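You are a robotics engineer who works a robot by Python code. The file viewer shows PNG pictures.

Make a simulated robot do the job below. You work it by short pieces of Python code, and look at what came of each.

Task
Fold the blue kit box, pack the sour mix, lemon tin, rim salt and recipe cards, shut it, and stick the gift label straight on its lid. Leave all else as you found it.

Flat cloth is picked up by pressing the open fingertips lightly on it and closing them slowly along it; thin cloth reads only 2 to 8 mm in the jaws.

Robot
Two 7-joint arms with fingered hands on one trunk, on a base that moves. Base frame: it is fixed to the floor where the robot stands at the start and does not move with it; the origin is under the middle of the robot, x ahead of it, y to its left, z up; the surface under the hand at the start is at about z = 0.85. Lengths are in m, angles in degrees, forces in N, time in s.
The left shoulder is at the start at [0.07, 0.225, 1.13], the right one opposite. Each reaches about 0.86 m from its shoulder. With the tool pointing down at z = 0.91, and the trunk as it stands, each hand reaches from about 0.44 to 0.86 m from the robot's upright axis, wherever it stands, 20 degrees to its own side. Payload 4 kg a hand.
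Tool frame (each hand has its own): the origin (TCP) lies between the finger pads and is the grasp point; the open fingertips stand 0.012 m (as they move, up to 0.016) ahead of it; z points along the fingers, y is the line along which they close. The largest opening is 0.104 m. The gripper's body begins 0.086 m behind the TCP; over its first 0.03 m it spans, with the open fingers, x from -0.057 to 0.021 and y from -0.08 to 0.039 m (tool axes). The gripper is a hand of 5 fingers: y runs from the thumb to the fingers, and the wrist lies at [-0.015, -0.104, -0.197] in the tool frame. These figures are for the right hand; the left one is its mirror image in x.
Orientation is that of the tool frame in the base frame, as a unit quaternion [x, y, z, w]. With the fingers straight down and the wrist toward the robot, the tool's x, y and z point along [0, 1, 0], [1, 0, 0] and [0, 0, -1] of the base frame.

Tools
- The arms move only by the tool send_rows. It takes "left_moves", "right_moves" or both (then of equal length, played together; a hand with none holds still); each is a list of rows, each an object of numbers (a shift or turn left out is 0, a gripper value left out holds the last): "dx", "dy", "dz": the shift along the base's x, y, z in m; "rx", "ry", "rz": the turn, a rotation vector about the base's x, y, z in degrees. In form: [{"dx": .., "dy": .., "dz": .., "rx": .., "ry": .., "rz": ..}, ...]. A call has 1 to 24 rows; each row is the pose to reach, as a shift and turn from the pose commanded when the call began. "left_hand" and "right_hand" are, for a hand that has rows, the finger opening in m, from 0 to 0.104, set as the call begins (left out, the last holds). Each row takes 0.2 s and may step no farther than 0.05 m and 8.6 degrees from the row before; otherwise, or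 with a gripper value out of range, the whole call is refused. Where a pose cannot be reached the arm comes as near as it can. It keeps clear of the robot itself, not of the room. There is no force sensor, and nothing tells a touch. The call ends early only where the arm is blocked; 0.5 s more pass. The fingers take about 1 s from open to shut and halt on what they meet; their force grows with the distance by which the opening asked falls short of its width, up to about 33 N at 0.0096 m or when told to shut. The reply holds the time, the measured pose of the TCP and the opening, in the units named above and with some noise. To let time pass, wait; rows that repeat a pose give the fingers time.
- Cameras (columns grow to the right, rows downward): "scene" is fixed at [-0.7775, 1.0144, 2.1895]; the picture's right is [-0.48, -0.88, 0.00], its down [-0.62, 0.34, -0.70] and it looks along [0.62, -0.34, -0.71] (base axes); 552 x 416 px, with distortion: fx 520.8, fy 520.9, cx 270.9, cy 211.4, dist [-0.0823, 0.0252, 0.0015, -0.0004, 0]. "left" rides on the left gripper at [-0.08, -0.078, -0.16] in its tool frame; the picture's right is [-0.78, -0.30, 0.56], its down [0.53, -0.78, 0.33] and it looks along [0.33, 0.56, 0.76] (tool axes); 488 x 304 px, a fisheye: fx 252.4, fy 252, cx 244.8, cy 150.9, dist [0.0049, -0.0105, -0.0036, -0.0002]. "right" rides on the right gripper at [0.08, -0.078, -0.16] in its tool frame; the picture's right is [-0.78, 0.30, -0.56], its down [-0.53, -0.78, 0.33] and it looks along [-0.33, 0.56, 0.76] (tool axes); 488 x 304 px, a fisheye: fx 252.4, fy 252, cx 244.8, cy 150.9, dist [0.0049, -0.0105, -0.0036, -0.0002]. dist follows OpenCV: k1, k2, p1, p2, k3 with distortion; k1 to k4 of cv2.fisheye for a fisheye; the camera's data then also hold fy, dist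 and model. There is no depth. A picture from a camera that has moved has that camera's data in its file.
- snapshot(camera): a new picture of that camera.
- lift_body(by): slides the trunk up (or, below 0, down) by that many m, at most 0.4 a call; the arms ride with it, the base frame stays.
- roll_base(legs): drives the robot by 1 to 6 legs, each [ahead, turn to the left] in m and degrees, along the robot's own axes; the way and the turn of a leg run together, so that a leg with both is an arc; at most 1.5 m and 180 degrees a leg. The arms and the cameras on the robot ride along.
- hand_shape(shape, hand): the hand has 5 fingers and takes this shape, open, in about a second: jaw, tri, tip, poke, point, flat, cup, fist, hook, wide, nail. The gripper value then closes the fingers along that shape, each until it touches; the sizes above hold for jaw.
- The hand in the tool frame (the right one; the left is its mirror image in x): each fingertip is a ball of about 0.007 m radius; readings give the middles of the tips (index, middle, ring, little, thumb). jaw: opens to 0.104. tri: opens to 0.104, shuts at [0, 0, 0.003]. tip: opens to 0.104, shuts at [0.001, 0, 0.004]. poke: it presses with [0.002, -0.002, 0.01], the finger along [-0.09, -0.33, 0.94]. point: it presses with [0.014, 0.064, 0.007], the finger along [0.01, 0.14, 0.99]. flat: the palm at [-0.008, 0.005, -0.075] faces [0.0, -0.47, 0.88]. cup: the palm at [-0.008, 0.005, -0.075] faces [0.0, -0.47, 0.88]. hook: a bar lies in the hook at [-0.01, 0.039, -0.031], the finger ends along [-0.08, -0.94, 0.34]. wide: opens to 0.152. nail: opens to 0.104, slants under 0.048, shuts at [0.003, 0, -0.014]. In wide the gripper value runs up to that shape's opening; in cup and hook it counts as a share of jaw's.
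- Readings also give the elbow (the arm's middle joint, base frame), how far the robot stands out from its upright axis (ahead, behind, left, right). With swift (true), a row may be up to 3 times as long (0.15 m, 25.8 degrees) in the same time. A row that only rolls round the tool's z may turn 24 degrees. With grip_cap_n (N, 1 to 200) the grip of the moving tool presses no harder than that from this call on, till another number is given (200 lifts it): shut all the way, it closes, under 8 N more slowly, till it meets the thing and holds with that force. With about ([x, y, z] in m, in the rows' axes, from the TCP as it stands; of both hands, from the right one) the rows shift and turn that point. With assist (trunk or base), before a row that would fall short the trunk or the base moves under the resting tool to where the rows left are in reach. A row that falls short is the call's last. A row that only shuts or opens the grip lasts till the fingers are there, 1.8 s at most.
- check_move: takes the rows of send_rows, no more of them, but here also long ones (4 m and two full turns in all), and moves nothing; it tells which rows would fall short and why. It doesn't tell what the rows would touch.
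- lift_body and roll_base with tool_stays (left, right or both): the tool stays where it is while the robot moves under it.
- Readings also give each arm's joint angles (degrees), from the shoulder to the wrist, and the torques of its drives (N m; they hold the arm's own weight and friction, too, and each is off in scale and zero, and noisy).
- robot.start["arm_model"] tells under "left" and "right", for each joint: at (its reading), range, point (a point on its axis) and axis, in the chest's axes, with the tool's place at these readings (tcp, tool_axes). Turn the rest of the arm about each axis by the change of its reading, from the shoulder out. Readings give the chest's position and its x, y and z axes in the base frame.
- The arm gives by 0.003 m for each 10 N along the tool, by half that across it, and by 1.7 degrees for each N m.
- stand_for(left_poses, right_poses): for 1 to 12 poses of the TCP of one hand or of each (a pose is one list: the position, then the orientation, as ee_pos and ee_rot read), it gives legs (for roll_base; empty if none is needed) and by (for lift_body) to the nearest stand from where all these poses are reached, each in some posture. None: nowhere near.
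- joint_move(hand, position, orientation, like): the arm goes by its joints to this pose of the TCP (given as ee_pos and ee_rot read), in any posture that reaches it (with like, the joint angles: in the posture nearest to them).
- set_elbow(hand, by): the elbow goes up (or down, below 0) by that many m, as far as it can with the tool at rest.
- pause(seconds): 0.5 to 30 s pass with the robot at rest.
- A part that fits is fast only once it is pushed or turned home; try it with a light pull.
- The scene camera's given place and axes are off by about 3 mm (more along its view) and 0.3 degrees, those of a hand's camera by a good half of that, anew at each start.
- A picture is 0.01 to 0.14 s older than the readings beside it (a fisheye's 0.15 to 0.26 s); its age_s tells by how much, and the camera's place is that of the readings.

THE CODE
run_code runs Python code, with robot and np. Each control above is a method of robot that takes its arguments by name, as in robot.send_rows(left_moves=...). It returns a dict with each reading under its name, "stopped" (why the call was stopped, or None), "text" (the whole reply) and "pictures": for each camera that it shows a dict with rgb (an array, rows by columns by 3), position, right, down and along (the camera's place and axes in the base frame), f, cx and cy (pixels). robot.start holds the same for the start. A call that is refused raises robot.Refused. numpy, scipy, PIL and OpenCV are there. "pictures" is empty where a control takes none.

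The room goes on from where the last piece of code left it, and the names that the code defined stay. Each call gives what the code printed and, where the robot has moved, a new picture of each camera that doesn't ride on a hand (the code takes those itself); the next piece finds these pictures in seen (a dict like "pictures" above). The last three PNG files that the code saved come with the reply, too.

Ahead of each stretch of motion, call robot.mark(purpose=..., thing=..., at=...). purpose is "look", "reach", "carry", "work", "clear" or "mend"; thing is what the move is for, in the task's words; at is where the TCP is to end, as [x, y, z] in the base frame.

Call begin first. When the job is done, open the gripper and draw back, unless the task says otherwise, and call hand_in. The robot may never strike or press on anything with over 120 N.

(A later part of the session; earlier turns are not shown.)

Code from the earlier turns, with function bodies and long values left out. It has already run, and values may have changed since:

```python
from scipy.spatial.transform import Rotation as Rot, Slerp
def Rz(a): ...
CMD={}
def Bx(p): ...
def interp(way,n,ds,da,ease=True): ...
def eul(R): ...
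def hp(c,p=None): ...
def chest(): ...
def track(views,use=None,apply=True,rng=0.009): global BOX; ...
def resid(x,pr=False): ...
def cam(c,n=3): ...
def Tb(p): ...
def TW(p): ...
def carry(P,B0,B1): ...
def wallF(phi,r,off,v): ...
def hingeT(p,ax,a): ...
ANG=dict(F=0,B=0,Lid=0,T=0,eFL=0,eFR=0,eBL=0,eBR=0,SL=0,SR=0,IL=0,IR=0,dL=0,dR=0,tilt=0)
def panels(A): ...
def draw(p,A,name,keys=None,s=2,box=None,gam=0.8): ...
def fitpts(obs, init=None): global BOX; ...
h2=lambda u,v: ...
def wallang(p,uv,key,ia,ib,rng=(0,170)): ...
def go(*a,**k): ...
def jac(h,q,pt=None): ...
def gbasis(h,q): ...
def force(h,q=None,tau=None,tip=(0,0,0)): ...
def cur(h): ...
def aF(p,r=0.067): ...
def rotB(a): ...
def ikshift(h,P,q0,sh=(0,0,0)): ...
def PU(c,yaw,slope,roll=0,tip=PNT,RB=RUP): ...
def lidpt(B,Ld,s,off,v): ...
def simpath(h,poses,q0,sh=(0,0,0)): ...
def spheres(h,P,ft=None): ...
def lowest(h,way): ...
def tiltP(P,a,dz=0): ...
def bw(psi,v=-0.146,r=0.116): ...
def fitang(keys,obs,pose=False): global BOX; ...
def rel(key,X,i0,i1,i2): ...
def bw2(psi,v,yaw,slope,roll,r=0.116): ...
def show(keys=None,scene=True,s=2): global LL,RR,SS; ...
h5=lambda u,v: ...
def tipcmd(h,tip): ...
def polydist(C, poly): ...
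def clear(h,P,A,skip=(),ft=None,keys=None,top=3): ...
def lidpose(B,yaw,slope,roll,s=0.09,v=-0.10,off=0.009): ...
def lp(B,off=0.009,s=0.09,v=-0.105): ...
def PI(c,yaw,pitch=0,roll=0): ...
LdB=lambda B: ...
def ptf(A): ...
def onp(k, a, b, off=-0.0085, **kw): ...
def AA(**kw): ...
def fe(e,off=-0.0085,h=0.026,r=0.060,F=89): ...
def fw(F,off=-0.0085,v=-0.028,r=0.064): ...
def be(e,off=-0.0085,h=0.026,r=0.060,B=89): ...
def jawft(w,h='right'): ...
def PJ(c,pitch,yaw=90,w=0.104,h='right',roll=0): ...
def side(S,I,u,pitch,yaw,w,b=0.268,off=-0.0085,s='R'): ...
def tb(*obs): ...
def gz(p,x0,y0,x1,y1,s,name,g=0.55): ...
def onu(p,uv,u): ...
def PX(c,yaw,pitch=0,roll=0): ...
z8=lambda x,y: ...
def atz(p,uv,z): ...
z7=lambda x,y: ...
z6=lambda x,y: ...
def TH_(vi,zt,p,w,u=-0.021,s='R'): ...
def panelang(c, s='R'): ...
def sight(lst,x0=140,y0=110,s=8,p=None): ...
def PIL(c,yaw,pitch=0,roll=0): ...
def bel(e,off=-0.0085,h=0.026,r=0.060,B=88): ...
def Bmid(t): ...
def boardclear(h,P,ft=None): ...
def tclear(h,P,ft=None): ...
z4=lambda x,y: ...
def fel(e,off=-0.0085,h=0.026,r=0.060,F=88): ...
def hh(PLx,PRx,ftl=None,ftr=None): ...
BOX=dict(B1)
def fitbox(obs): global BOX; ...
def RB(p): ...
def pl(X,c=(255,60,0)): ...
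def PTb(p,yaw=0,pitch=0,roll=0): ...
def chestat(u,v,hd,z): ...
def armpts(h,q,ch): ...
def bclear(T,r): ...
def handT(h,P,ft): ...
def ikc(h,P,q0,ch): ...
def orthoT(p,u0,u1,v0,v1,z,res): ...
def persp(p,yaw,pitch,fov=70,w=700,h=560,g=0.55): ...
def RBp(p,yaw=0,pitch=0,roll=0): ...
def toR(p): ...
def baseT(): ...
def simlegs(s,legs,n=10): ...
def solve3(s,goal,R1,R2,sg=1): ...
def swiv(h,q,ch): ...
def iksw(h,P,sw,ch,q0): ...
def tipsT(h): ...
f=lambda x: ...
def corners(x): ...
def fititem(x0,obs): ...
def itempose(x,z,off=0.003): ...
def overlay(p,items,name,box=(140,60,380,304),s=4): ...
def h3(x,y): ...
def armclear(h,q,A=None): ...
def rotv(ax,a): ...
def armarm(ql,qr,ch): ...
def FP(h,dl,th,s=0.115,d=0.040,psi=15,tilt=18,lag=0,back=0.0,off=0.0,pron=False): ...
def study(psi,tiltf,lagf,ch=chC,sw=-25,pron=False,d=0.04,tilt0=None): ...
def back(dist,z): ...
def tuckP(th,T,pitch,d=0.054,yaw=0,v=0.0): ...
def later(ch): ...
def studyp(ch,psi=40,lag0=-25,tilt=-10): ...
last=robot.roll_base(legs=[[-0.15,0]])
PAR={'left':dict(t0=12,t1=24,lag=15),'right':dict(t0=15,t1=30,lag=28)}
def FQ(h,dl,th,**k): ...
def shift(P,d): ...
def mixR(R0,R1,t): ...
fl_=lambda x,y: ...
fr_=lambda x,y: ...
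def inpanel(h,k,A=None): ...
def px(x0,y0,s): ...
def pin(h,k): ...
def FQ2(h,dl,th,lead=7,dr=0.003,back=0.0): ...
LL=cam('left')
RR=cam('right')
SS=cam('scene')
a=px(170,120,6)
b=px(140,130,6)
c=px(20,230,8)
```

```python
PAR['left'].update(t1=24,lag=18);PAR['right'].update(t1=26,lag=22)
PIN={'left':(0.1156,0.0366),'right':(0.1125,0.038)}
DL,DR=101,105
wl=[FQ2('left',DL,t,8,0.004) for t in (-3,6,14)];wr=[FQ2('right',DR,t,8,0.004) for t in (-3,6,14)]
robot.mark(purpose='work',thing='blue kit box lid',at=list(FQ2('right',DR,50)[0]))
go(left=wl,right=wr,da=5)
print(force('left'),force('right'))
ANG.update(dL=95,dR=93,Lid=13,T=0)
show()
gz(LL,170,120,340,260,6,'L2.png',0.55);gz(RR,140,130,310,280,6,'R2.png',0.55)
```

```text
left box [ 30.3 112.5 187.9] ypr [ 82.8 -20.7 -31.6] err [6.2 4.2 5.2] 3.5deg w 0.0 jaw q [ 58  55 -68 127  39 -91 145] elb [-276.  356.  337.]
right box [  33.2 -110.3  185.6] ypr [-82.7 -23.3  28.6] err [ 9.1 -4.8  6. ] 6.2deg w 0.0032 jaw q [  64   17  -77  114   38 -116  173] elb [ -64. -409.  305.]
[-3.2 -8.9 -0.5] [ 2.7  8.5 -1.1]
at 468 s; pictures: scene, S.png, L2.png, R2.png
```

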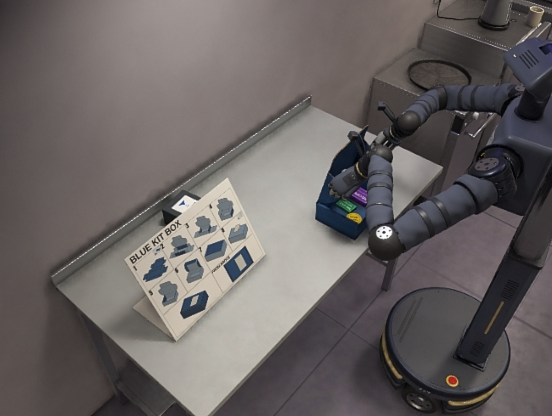

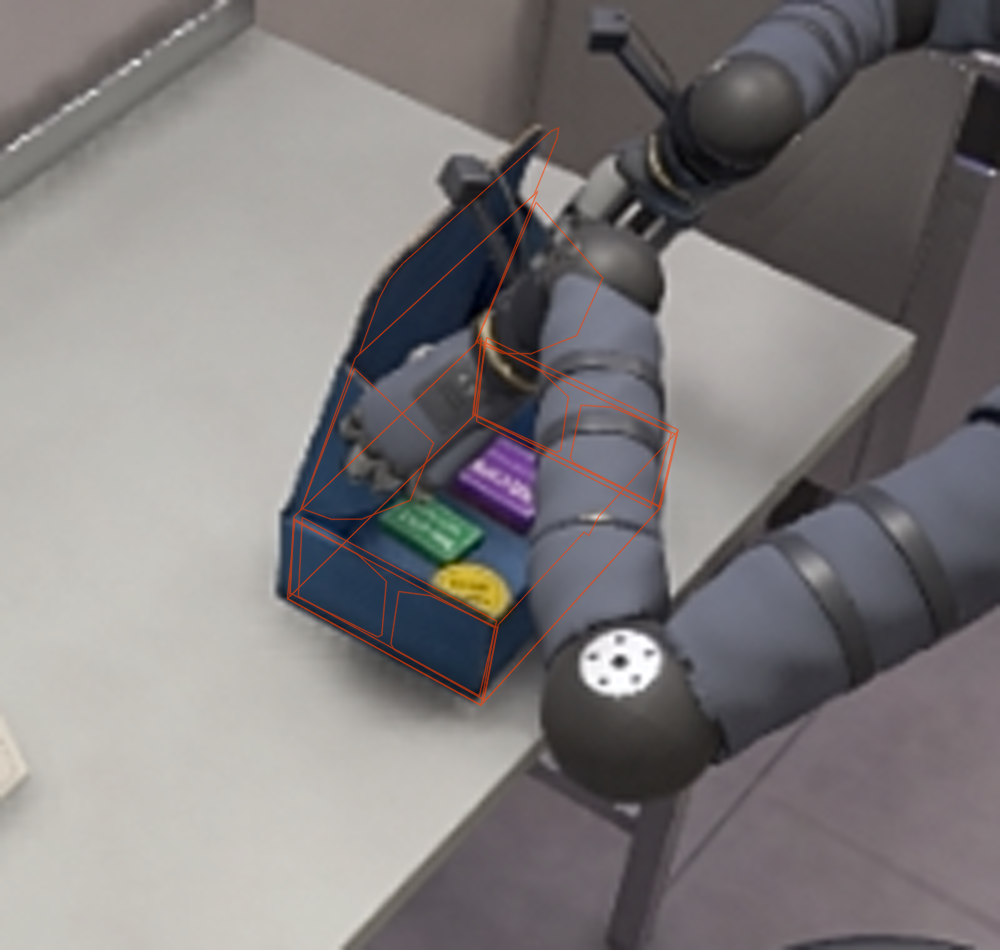

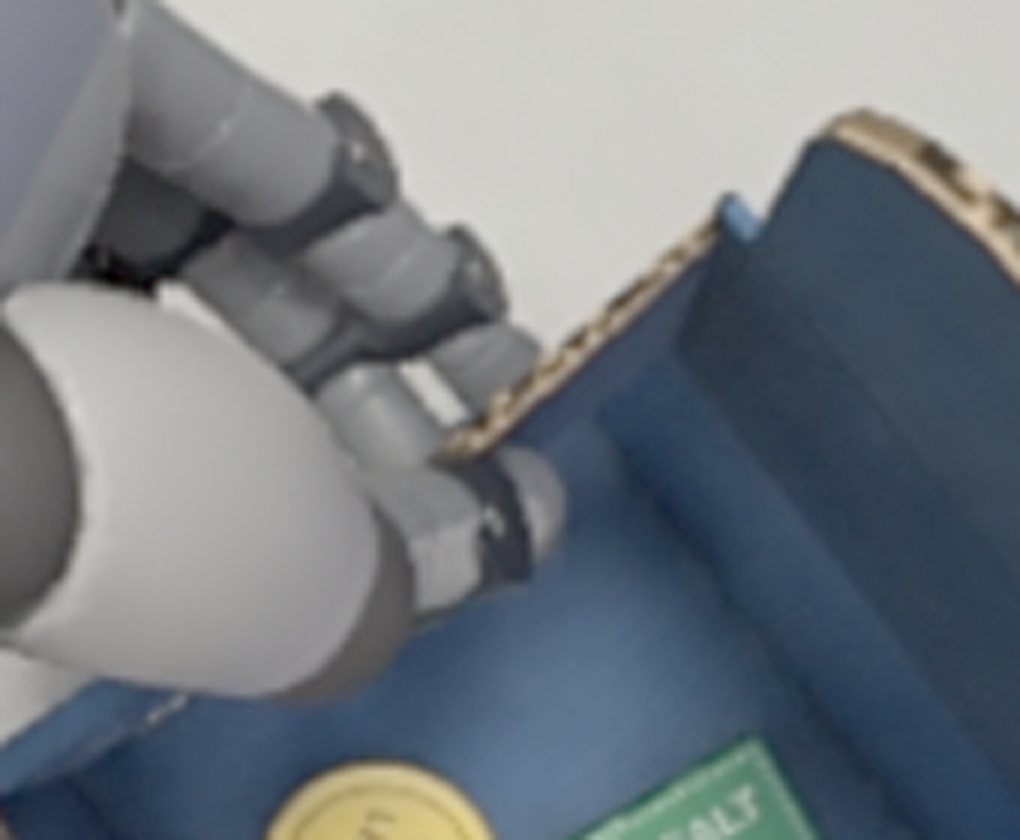

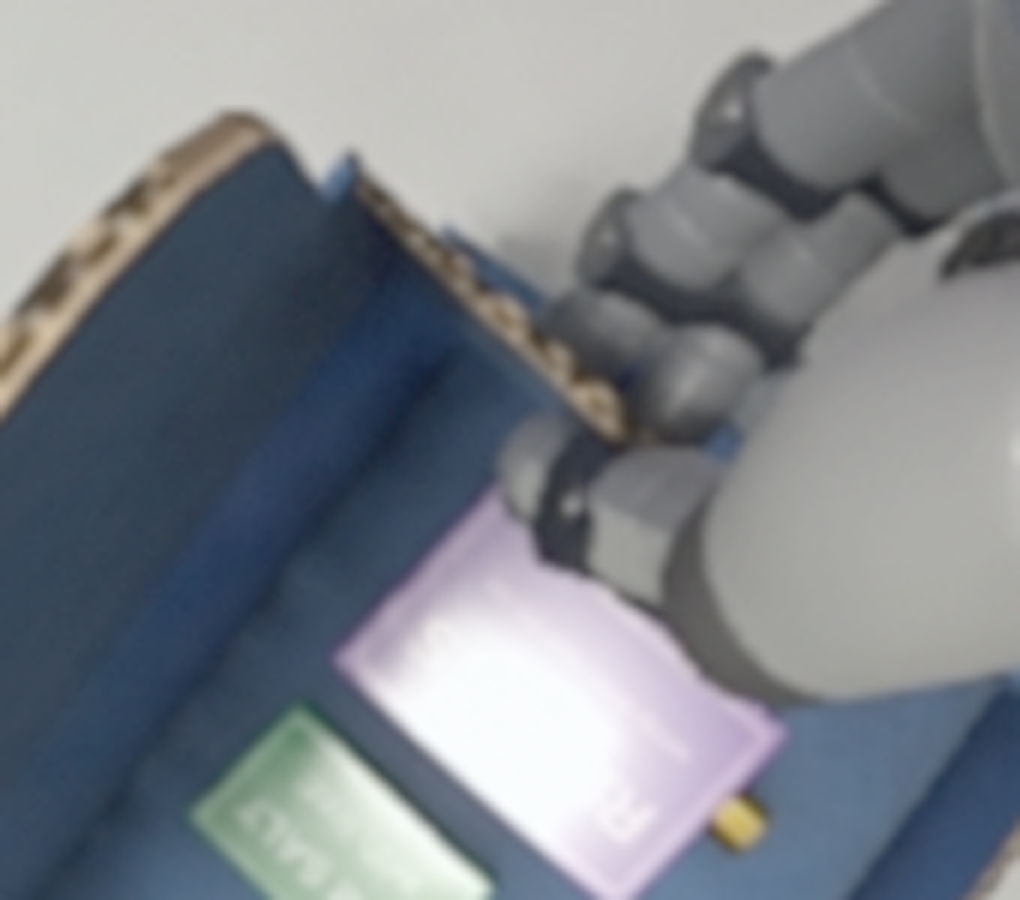

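```python
print(last['text'])
a=px(170,120,6);b=px(140,130,6)
ANG.update(dL=95,dR=93,Lid=12)
gz(LL,150,200,420,304,4,'L.png',0.5);gz(RR,20,200,330,304,3,'R.png',0.5)
```

```text
time_s: 467.7
left_ee_pos: [0.2289, 0.2158, 1.0387]
left_ee_rot: [-0.078, 0.944, -0.136, 0.289]
left_width: 0.0
left_shape: jaw
left_fingertips: [[-0.0056, 0.01, 0.0054], [0.0118, 0.0084, 0.0037], [0.0274, 0.0045, -0.0006], [0.0425, 0.0039, -0.0123], [0.0003, -0.0071, 0.0029]]
left_joint angles: [58.2, 55.2, -67.5, 126.6, 38.7, -90.8, 144.8]
left_joint torques: [9.82, 0.25, 4.08, 6.02, 0.81, 1.32, -0.16]
left_elbow: [-0.1466, 0.3218, 1.1873]
right_ee_pos: [0.3191, 0.0114, 1.0351]
right_ee_rot: [0.904, 0.293, 0.183, -0.251]
right_width: 0.0032
right_shape: jaw
right_fingertips: [[0.0053, 0.0088, 0.0041], [-0.0109, 0.0077, 0.0041], [-0.0273, 0.0005, -0.0001], [-0.0418, 0.0035, -0.0121], [0.0034, -0.0085, 0.002]]
right_joint angles: [64.5, 16.9, -76.6, 113.5, 38.4, -116.4, 173.2]
right_joint torques: [14.43, -2.82, 7.72, 2.17, -0.35, 1.62, 0.1]
right_elbow: [0.3434, -0.3031, 1.155]
right hand out of reach, approached as far as the arm can: row 6 (row 6: joint 6, 7 at its end (1 is at the shoulder); short by 0.008 m and 3.0 degrees)
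left joints allow a turn about the tool's z of: [360.0, -50.0]
right joints allow a turn about the tool's z of: [0.0, -360.0]
trunk travel left (down, up): [-0.782, 0.158]
robot x, y, heading: [-0.1163, -0.2178, 29.8]
stands out: [0.539, 0.27, 0.557, 0.365]
chest position: [-0.12, -0.2193, 1.2871]
chest axes: [[0.8692, 0.4945, 0.0009], [-0.4945, 0.8692, -0.0002], [-0.0009, -0.0003, 1.0]]
at 468 s; pictures: L.png, R.png
```

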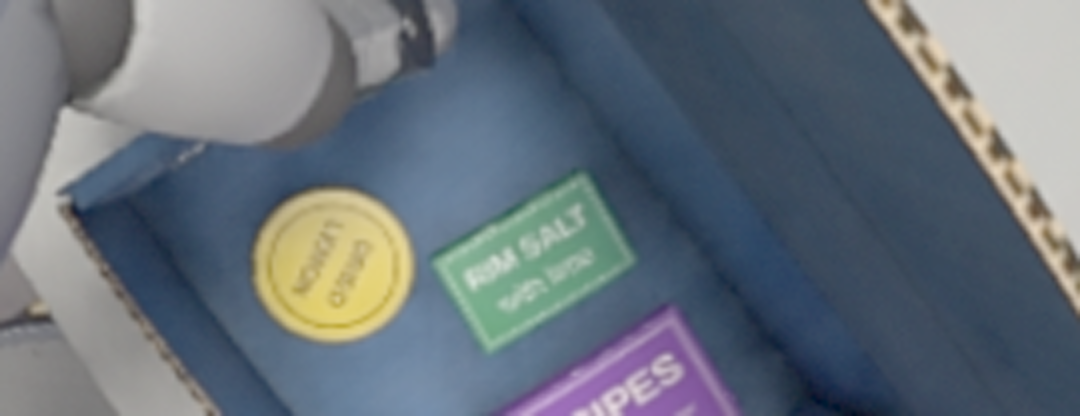

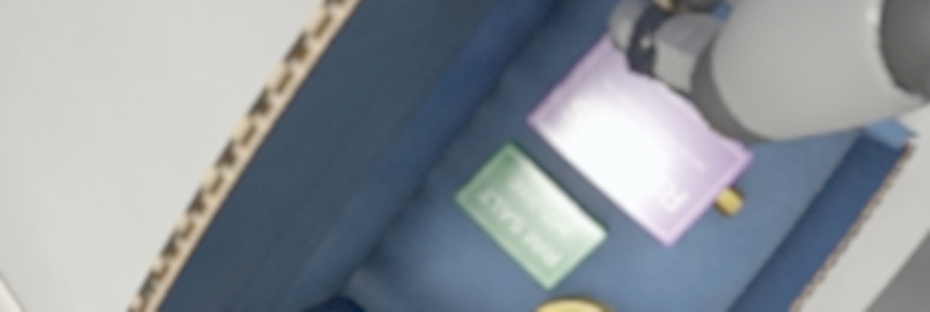

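```python
import re
def truecmd():
    z=[{'dx':0.0}]
    r=robot.check_move(left_moves=z,right_moves=z);t=r['text'] if isinstance(r,dict) else r;out={}
    for h in ('left','right'):
        X=np.array(eval(re.search(h+r' fingertips[^:]*: (\[\[.*?\]\])',t).group(1)));F=np.array(last[h+'_fingertips'])
        R=hp(h)[1];out[h]=((X-F@R.T).mean(0),Rot.align_vectors(X-X.mean(0),F-F.mean(0))[0].as_matrix())
    return out
tc=truecmd()
P6l=interp([FQ2('left',100,-6)]+wl,7,0.045,5)[5];P6r=interp([FQ2('right',100,-6)]+wr,7,0.045,5)[5]
for h,P6 in (('left',P6l),('right',P6r)): print(h,(Bx(tc[h][0])*1000).round(1),eul(tc[h][1]),'row6',(Bx(P6[0])*1000).round(1),eul(P6[1]),'meas',(Bx(hp(h)[0])*1000).round(1),eul(hp(h)[1]))
c=px(150,200,4);d=px(20,200,3)
fitang(['Lid','dL','dR','T'],[(LL,a(470,432),'dL',(4,5)),(LL,a(716,226),'dL',5),(LL,a(728,198),'Lid',2),(RR,b(598,405),'dR',(4,5)),(RR,b(358,182),'dR',5),(RR,b(352,158),'Lid',3),(LL,c(60,192),'SL',1),(RR,d(915,135),'SR',1),(LL,c(980,135),'T',(4,5)),(RR,d(250,128),'T',(4,5)),(LL,c(190,380),'F',(2,3)),(RR,d(820,280),'F',(5,6)),(RR,b(448,230),'SR',2)],pose=True)
print(Tb(BOX['O']),BOX['th']);draw(LL,ANG,'L.png');draw(RR,ANG,'R.png');draw(SS,ANG,'S.png',None,5,(260,100,460,290))
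print(pin('left','dL')[0],pin('right','dR')[0])
```

```text
left [ 30.1 107.5 186.8] [ 82.  -21.3 -31.7] row6 [ 28.9 108.3 185. ] [ 82.  -21.5 -32.3] meas [ 30.3 112.5 187.9] [ 82.8 -20.7 -31.6]
right [  35.4 -107.5  183.3] [-81.4 -22.   28.9] row6 [  29.2 -105.6  182.1] [-82.  -23.6  32.1] meas [  33.2 -110.3  185.6] [-82.7 -23.3  28.6]
{'Lid': 11.6, 'dL': 94.3, 'dR': 98.4, 'T': 2.2} [4.8478 2.5823 1.182 ] res [-0.2 -2.4 -1.7 -0.9 -1.9  0.1  2.2 -1.4 -0.  -1.8 -1.7  0.4 -0.1 -1.4  1.8 -1.6 -1.1  2.3  0.5 -0.9]
[ 0.1384 -0.0022  0.    ] 23.769519851601416
[114.5 151.    1. ] [ 112.5 -153.3   -1.8]
at 468 s; pictures: scene, L.png, R.png, S.png
```

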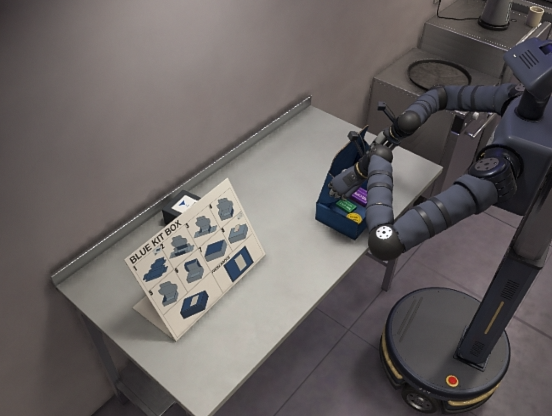

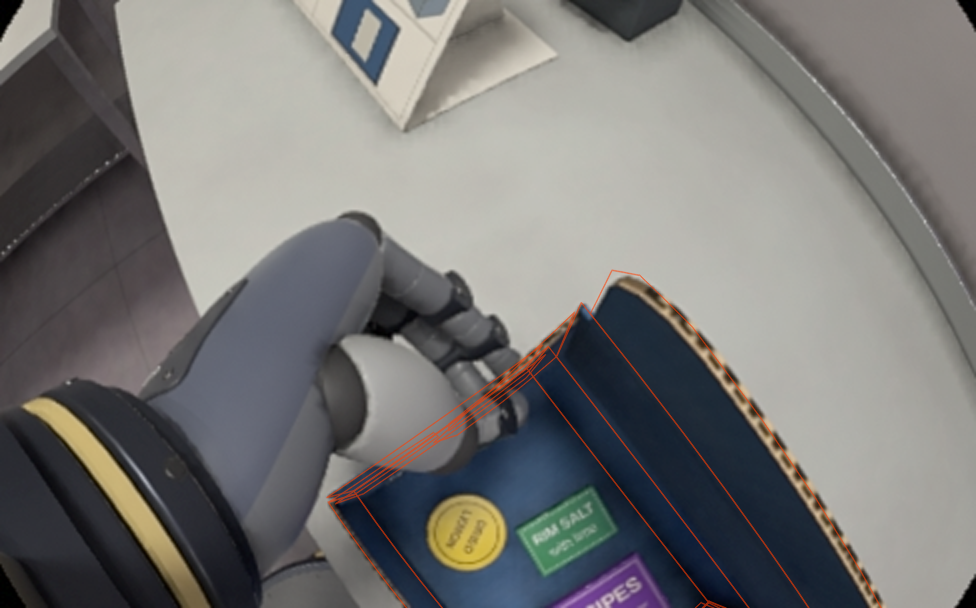

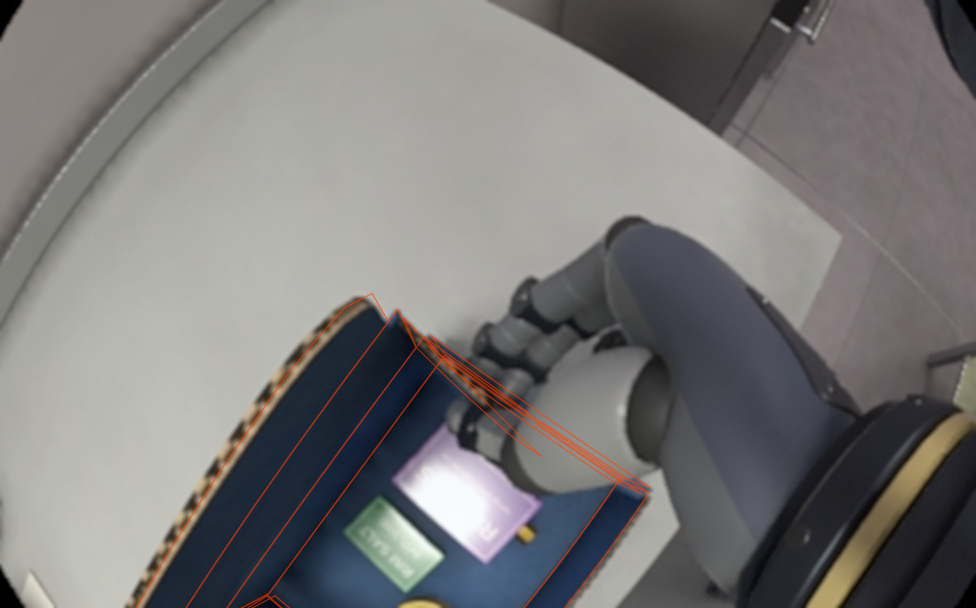

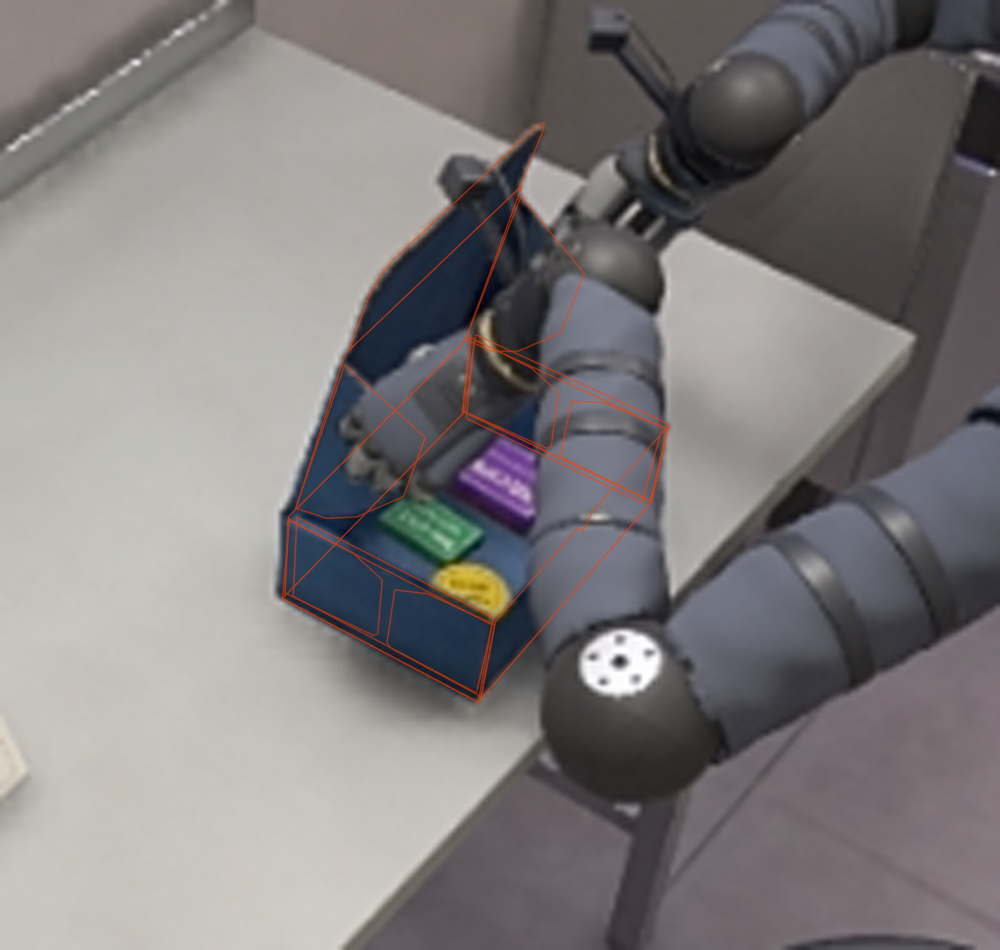

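```python
CMD['left']=((P6l[0]+tc['left'][0])/2,P6l[1]);CMD['right']=(tc['right'][0],mixR(tc['right'][1],hp('right')[1],0.65))
PIN={'left':(0.1148,0.037),'right':(0.1125,0.0388)}
def FQ3(h,dl,th,lead,tilt,lag,dr=0.003,back=0.0):
    P=FP(h,dl,th,s=PIN[h][0]-dr,d=PIN[h][1],tilt=tilt,lag=lag,back=back);c=P[0]+P[1]@[0,0,0.003];R=rotv(Rz(BOX['th'])@[0,-1,0],lead)@P[1]
    return (c-R@[0,0,0.003],R)
print(swiv('right',last['right_joint angles'],None))
for lead,tilt,lag in ((5,26,22),(5,30,30),(-5,28,26),(-12,28,26),(-12,26,22),(0,32,26)):
    o=[]
    for th in (18,28,38,48):
        q,e=iksw('right',FQ3('right',102,th,lead,tilt,lag),-25,chest(),[60,17,-80,113,20,-105,160]);o.append((q[5:].round().tolist(),round(e,3)))
    print(lead,tilt,lag,o)
```

```text
-23.022083806176255
5 26 22 [([-112.0, 169.0], np.float64(0.005)), ([-112.0, 169.0], np.float64(0.008)), ([-112.0, 159.0], np.float64(0.003)), ([-112.0, 168.0], np.float64(0.002))]
5 30 30 [([-109.0, 160.0], np.float64(0.0)), ([-110.0, 164.0], np.float64(0.0)), ([-111.0, 167.0], np.float64(0.0)), ([-110.0, 169.0], np.float64(0.0))]
-5 28 26 [([-111.0, 163.0], np.float64(0.0)), ([-112.0, 169.0], np.float64(0.0)), ([-112.0, 169.0], np.float64(0.003)), ([-112.0, 169.0], np.float64(0.002))]
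-12 28 26 [([-111.0, 161.0], np.float64(0.0)), ([-112.0, 166.0], np.float64(0.0)), ([-112.0, 169.0], np.float64(0.002)), ([-112.0, 169.0], np.float64(0.002))]
-12 26 22 [([-112.0, 168.0], np.float64(0.0)), ([-112.0, 169.0], np.float64(0.005)), ([-112.0, 169.0], np.float64(0.008)), ([-112.0, 161.0], np.float64(0.005))]
0 32 26 [([-107.0, 163.0], np.float64(0.0)), ([-109.0, 167.0], np.float64(0.0)), ([-109.0, 169.0], np.float64(0.0)), ([-108.0, 169.0], np.float64(0.0))]
at 468 s; pictures: none, as the robot has not moved
```

```python
DL,DR=103,105
fL=lambda t,**k:FQ3('left',DL,t,6,26,22,**k);fR=lambda t,**k:FQ3('right',DR,t,5,32,31,**k)
wl=[fL(t) for t in (17,24,32)];wr=[fR(t) for t in (17,24,32)]
go(left=wl+[fL(41),fL(50)],right=wr+[fR(41),fR(50)],da=5,check=True)
go(left=wl,right=wr,da=5,lw=0.0,rw=0.0,grip_cap_n=12)
print([l for l in last['text'].split('\n') if 'reach' in l],force('left'),force('right'))
ANG.update(dL=95,dR=95,Lid=31,T=1)
show()
```

```text
12 rows; every row is in reach
left fingertips at the last pose, as now bent (base frame): [[0.192, 0.199, 0.982], [0.183, 0.197, 0.966], [0.173, 0.193, 0.954], [0.157, 0.195, 0.945], [0.186, 0.182, 0.978]]
right fingertips at the last pose, as now bent (base frame): [[0.281, -0.003, 0.979], [0.276, -0.009, 0.964], [0.265, -0.015, 0.951], [0.259, -0.032, 0.943], [0.264, 0.002, 0.978]]
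left box [ -5.8 113.7 161.3] ypr [ 77.2 -17.3 -49.2] err [-0.7  6.6  1.9] 1.7deg w 0.0002 jaw q [ 44  64 -74 136   6 -78 159] elb [-330.  382.  326.]
right box [  -4.8 -112.   157.3] ypr [-67.  -18.4  47.7] err [ 0.1 -6.3  0.5] 0.6deg w 0.0023 jaw q [  56   23  -89  126    6 -109  169] elb [-106. -446.  264.]
[] [-4.  -9.5  4.1] [ 1.3 12.1 -0.3]
at 470 s; pictures: scene, L.png, R.png, S.png
```

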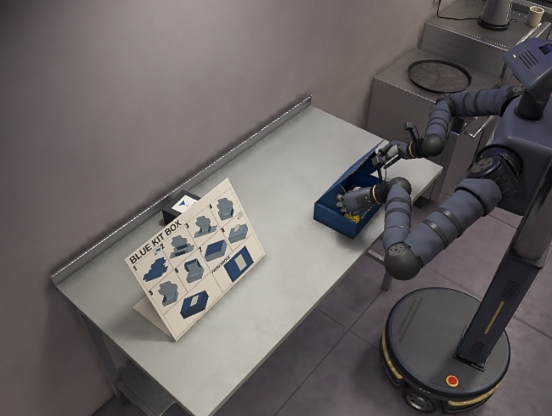

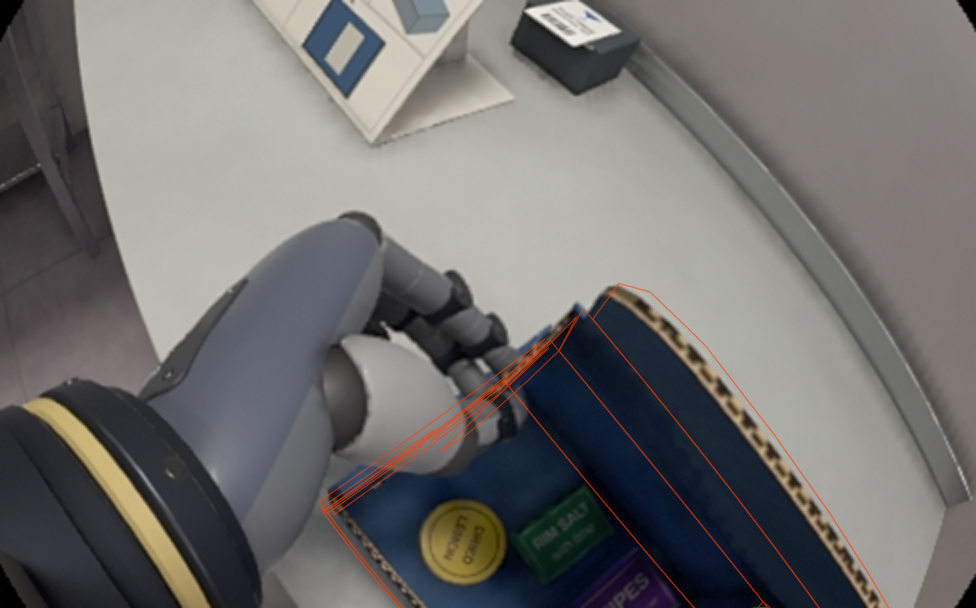

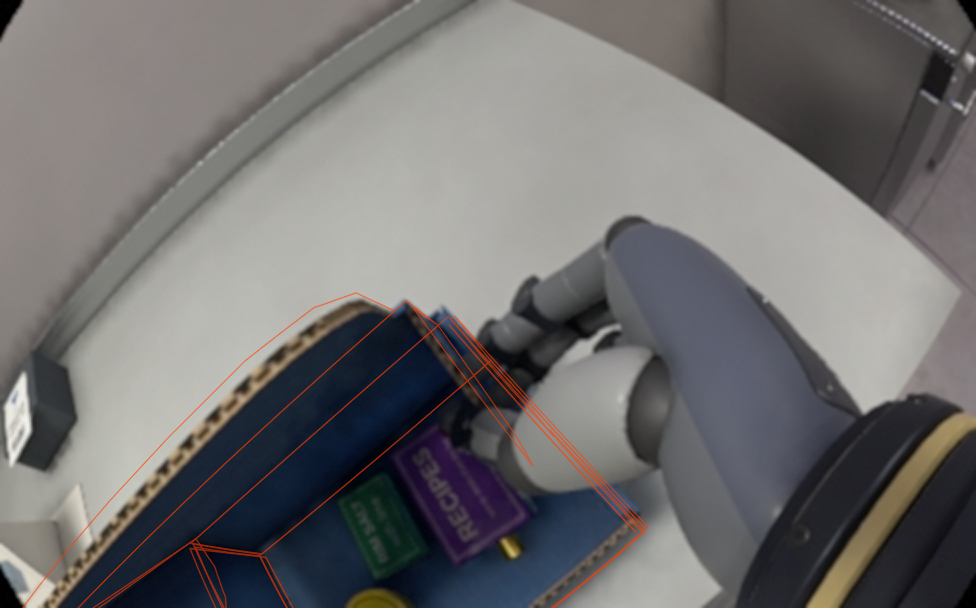

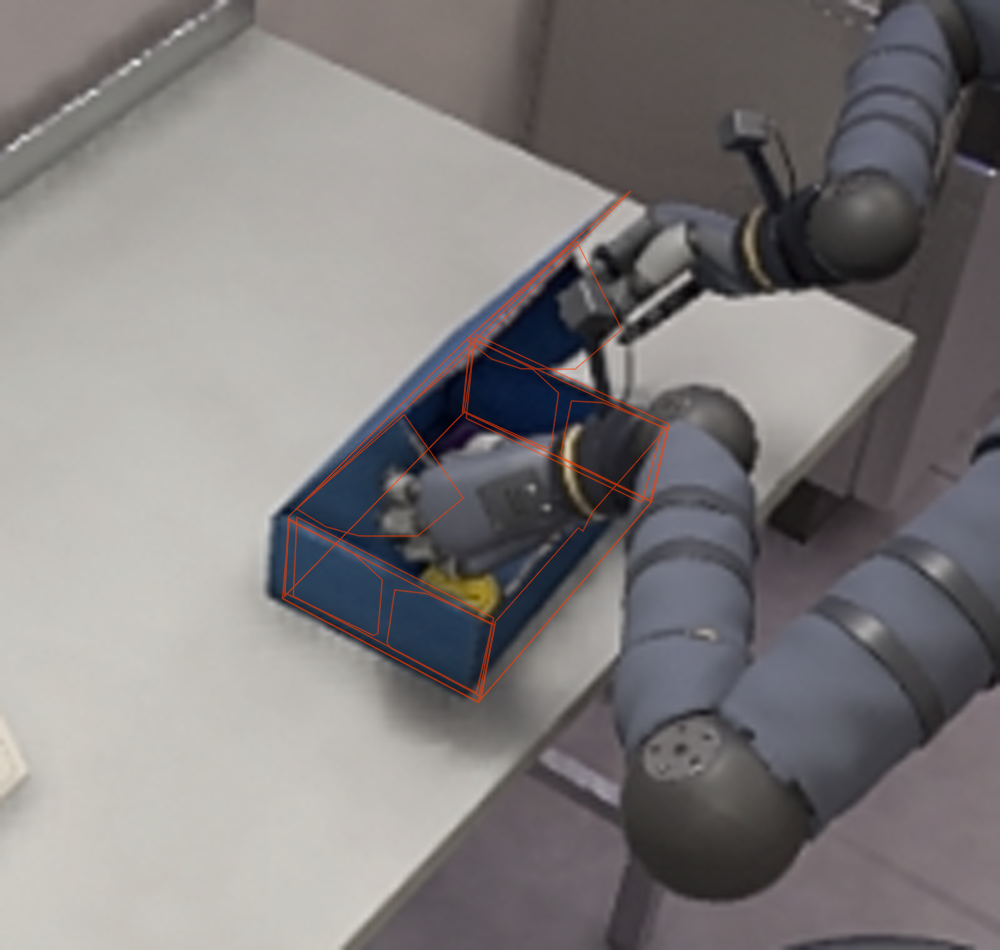

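```python
gz(LL,150,120,350,304,5,'L.png',0.42);gz(RR,130,130,340,304,5,'R.png',0.42);gz(SS,305,135,405,245,9,'S.png',0.5)
```

```text
at 470 s; pictures: L.png, R.png, S.png
```

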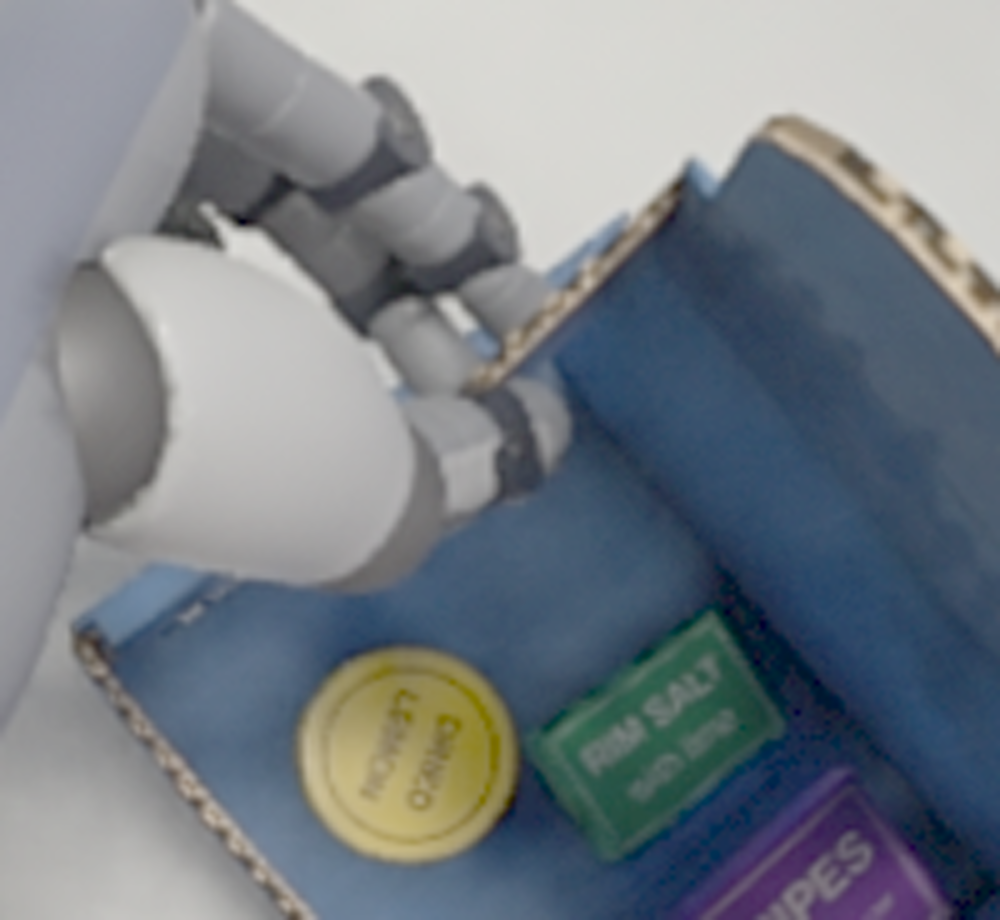

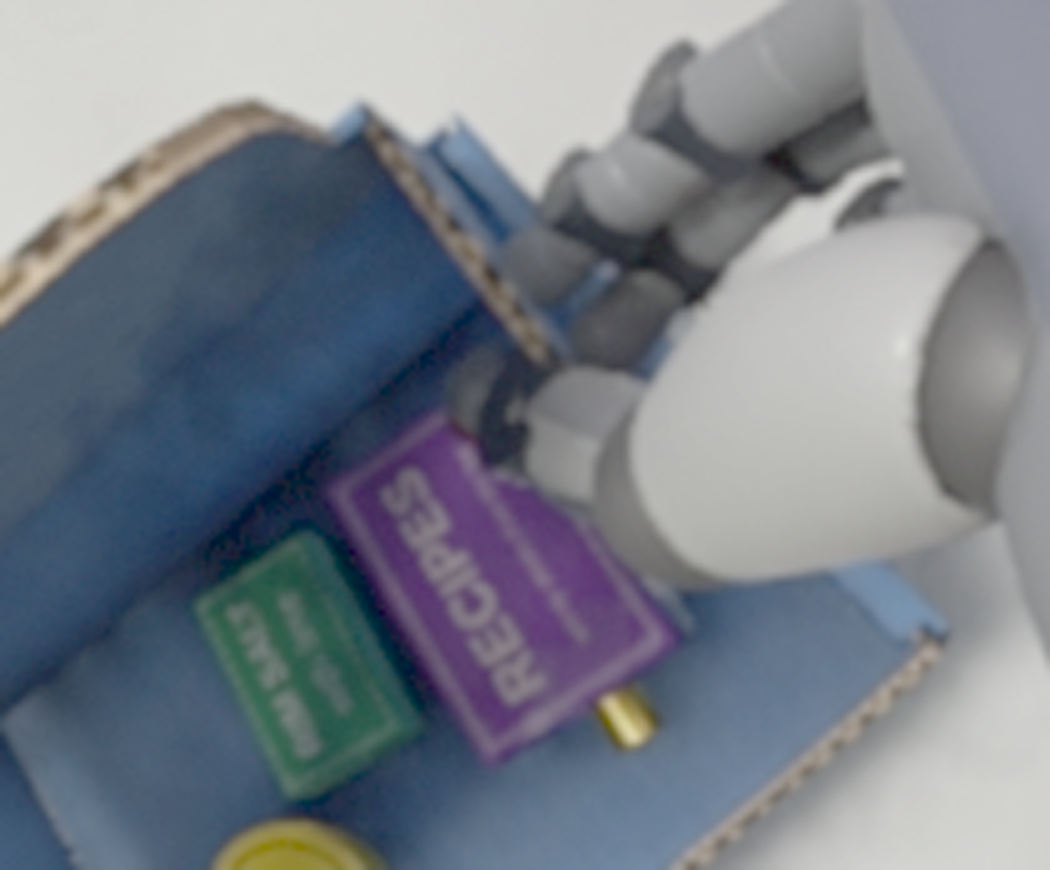

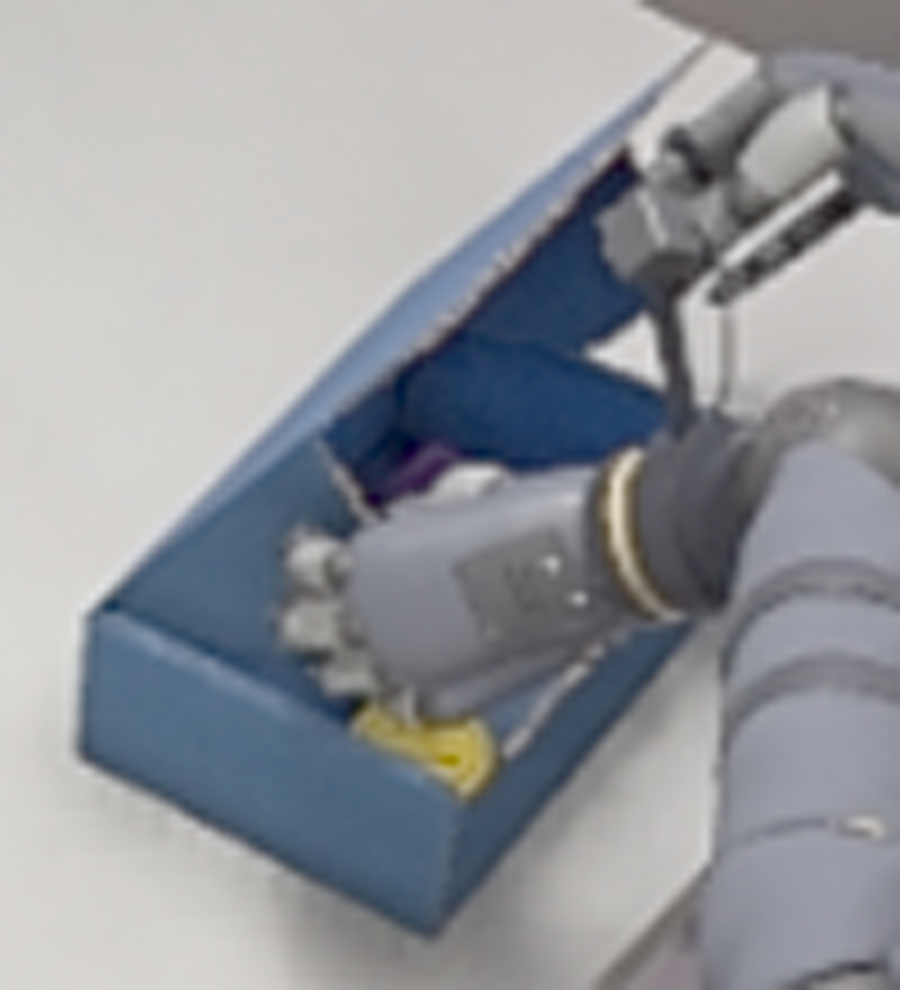

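```python
a=px(150,120,5);b=px(130,130,5);c=px(305,135,9)
fitang(['Lid','dL','dR','T'],[(LL,a(500,365),'dL',(4,5)),(LL,a(682,182),'dL',5),(LL,a(692,162),'Lid',2),(RR,b(530,340),'dR',(4,5)),(RR,b(368,125),'dR',5),(RR,b(360,104),'Lid',3),(LL,a(76,625),'SL',1),(RR,b(945,628),'SR',1),(LL,a(940,250),'T',(4,5)),(RR,b(60,250),'T',(4,5)),(LL,a(280,895),'F',(2,3)),(RR,b(710,840),'F',(5,6)),(RR,b(455,122),'SR',2),(LL,a(622,216),'SL',2)],pose=True)
print(Tb(BOX['O']),BOX['th']);print(pin('left','dL'),pin('right','dR'))
```

```text
{'Lid': 33.3, 'dL': 94.1, 'dR': 95.8, 'T': 1.3} [6.4541 4.5081 0.1061] res [ 0.   0.2  0.4  1.1  0.3  0.   0.8  0.1 -0.9  0.8  0.  -0.2 -1.8  2.6 -2.1  1.9  1.1  0.5  1.4  0.2  0.8  2.1]
[ 0.1461 -0.0003  0.    ] 23.875577794244506
[array([118.4, 153.7,   0.4]), array([116.5, 154.5,   6.9])] [array([ 114.9, -155.5,   -2. ]), array([ 114.4, -156.4,    4.3])]
at 470 s; pictures: none, as the robot has not moved
```

```python
PIN={'left':(0.1184,0.0397),'right':(0.1155,0.0415)}
DL,DR=102,102
fL=lambda t,**k:FQ3('left',DL,t,4,26,22,dr=0.002,**k);fR=lambda t,**k:FQ3('right',DR,t,3,32,31,dr=0.002,**k)
print([((f(33.3)[0]-CMD[h][0])*1000).round(1) for h,f in (('left',fL),('right',fR))])
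A=AA(Lid=50);ks=['SL','SR','IL','IR','F']
print(clear('left',fL(50),A,keys=ks),clear('right',fR(50),A,keys=ks))
wl=[fL(42),fL(50)];wr=[fR(42),fR(50)]
r=go(left=wl,right=wr,da=4.5,check=True)
if 'every row' in (r['text'] if isinstance(r,dict) else r):
    go(left=wl,right=wr,da=4.5)
    print([l for l in last['text'].split('\n') if 'reach' in l],force('left'),force('right'))
    ANG.update(Lid=50);show()
```

```text
[array([0.3, 1.9, 0.5]), array([ 1.4,  0.7, -0.1])]
[(7, 'little', 'SL'), (8, 'little', 'IL'), (16, 'ring', 'IL')] [(8, 'little', 'SR'), (10, 'little', 'IR'), (15, 'ring', 'IR')]
5 rows; every row is in reach
left fingertips at the last pose, as now bent (base frame): [[0.193, 0.202, 0.982], [0.186, 0.2, 0.967], [0.173, 0.197, 0.955], [0.157, 0.197, 0.947], [0.187, 0.184, 0.978]]
right fingertips at the last pose, as now bent (base frame): [[0.288, -0.001, 0.978], [0.28, -0.008, 0.964], [0.267, -0.016, 0.953], [0.262, -0.033, 0.945], [0.265, 0.005, 0.979]]
left box [-31.  111.8 130.8] ypr [ 67.5  -6.6 -64.2] err [-0.1  4.6  1.8] 1.8deg w 0.0004 jaw q [ 25  63 -73 132 -30 -72 172] elb [-381.  376.  289.]
right box [ -29.1 -112.2  127.8] ypr [-51.5  -2.2  60.5] err [ 0.4 -5.1  1.8] 0.9deg w 0.0022 jaw q [  45   23  -97  122  -24 -106  166] elb [-155. -452.  215.]
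[] [-8.9 -9.3  6.7] [ 2.9 12.2 -0.9]
at 471 s; pictures: scene, L.png, R.png, S.png
```

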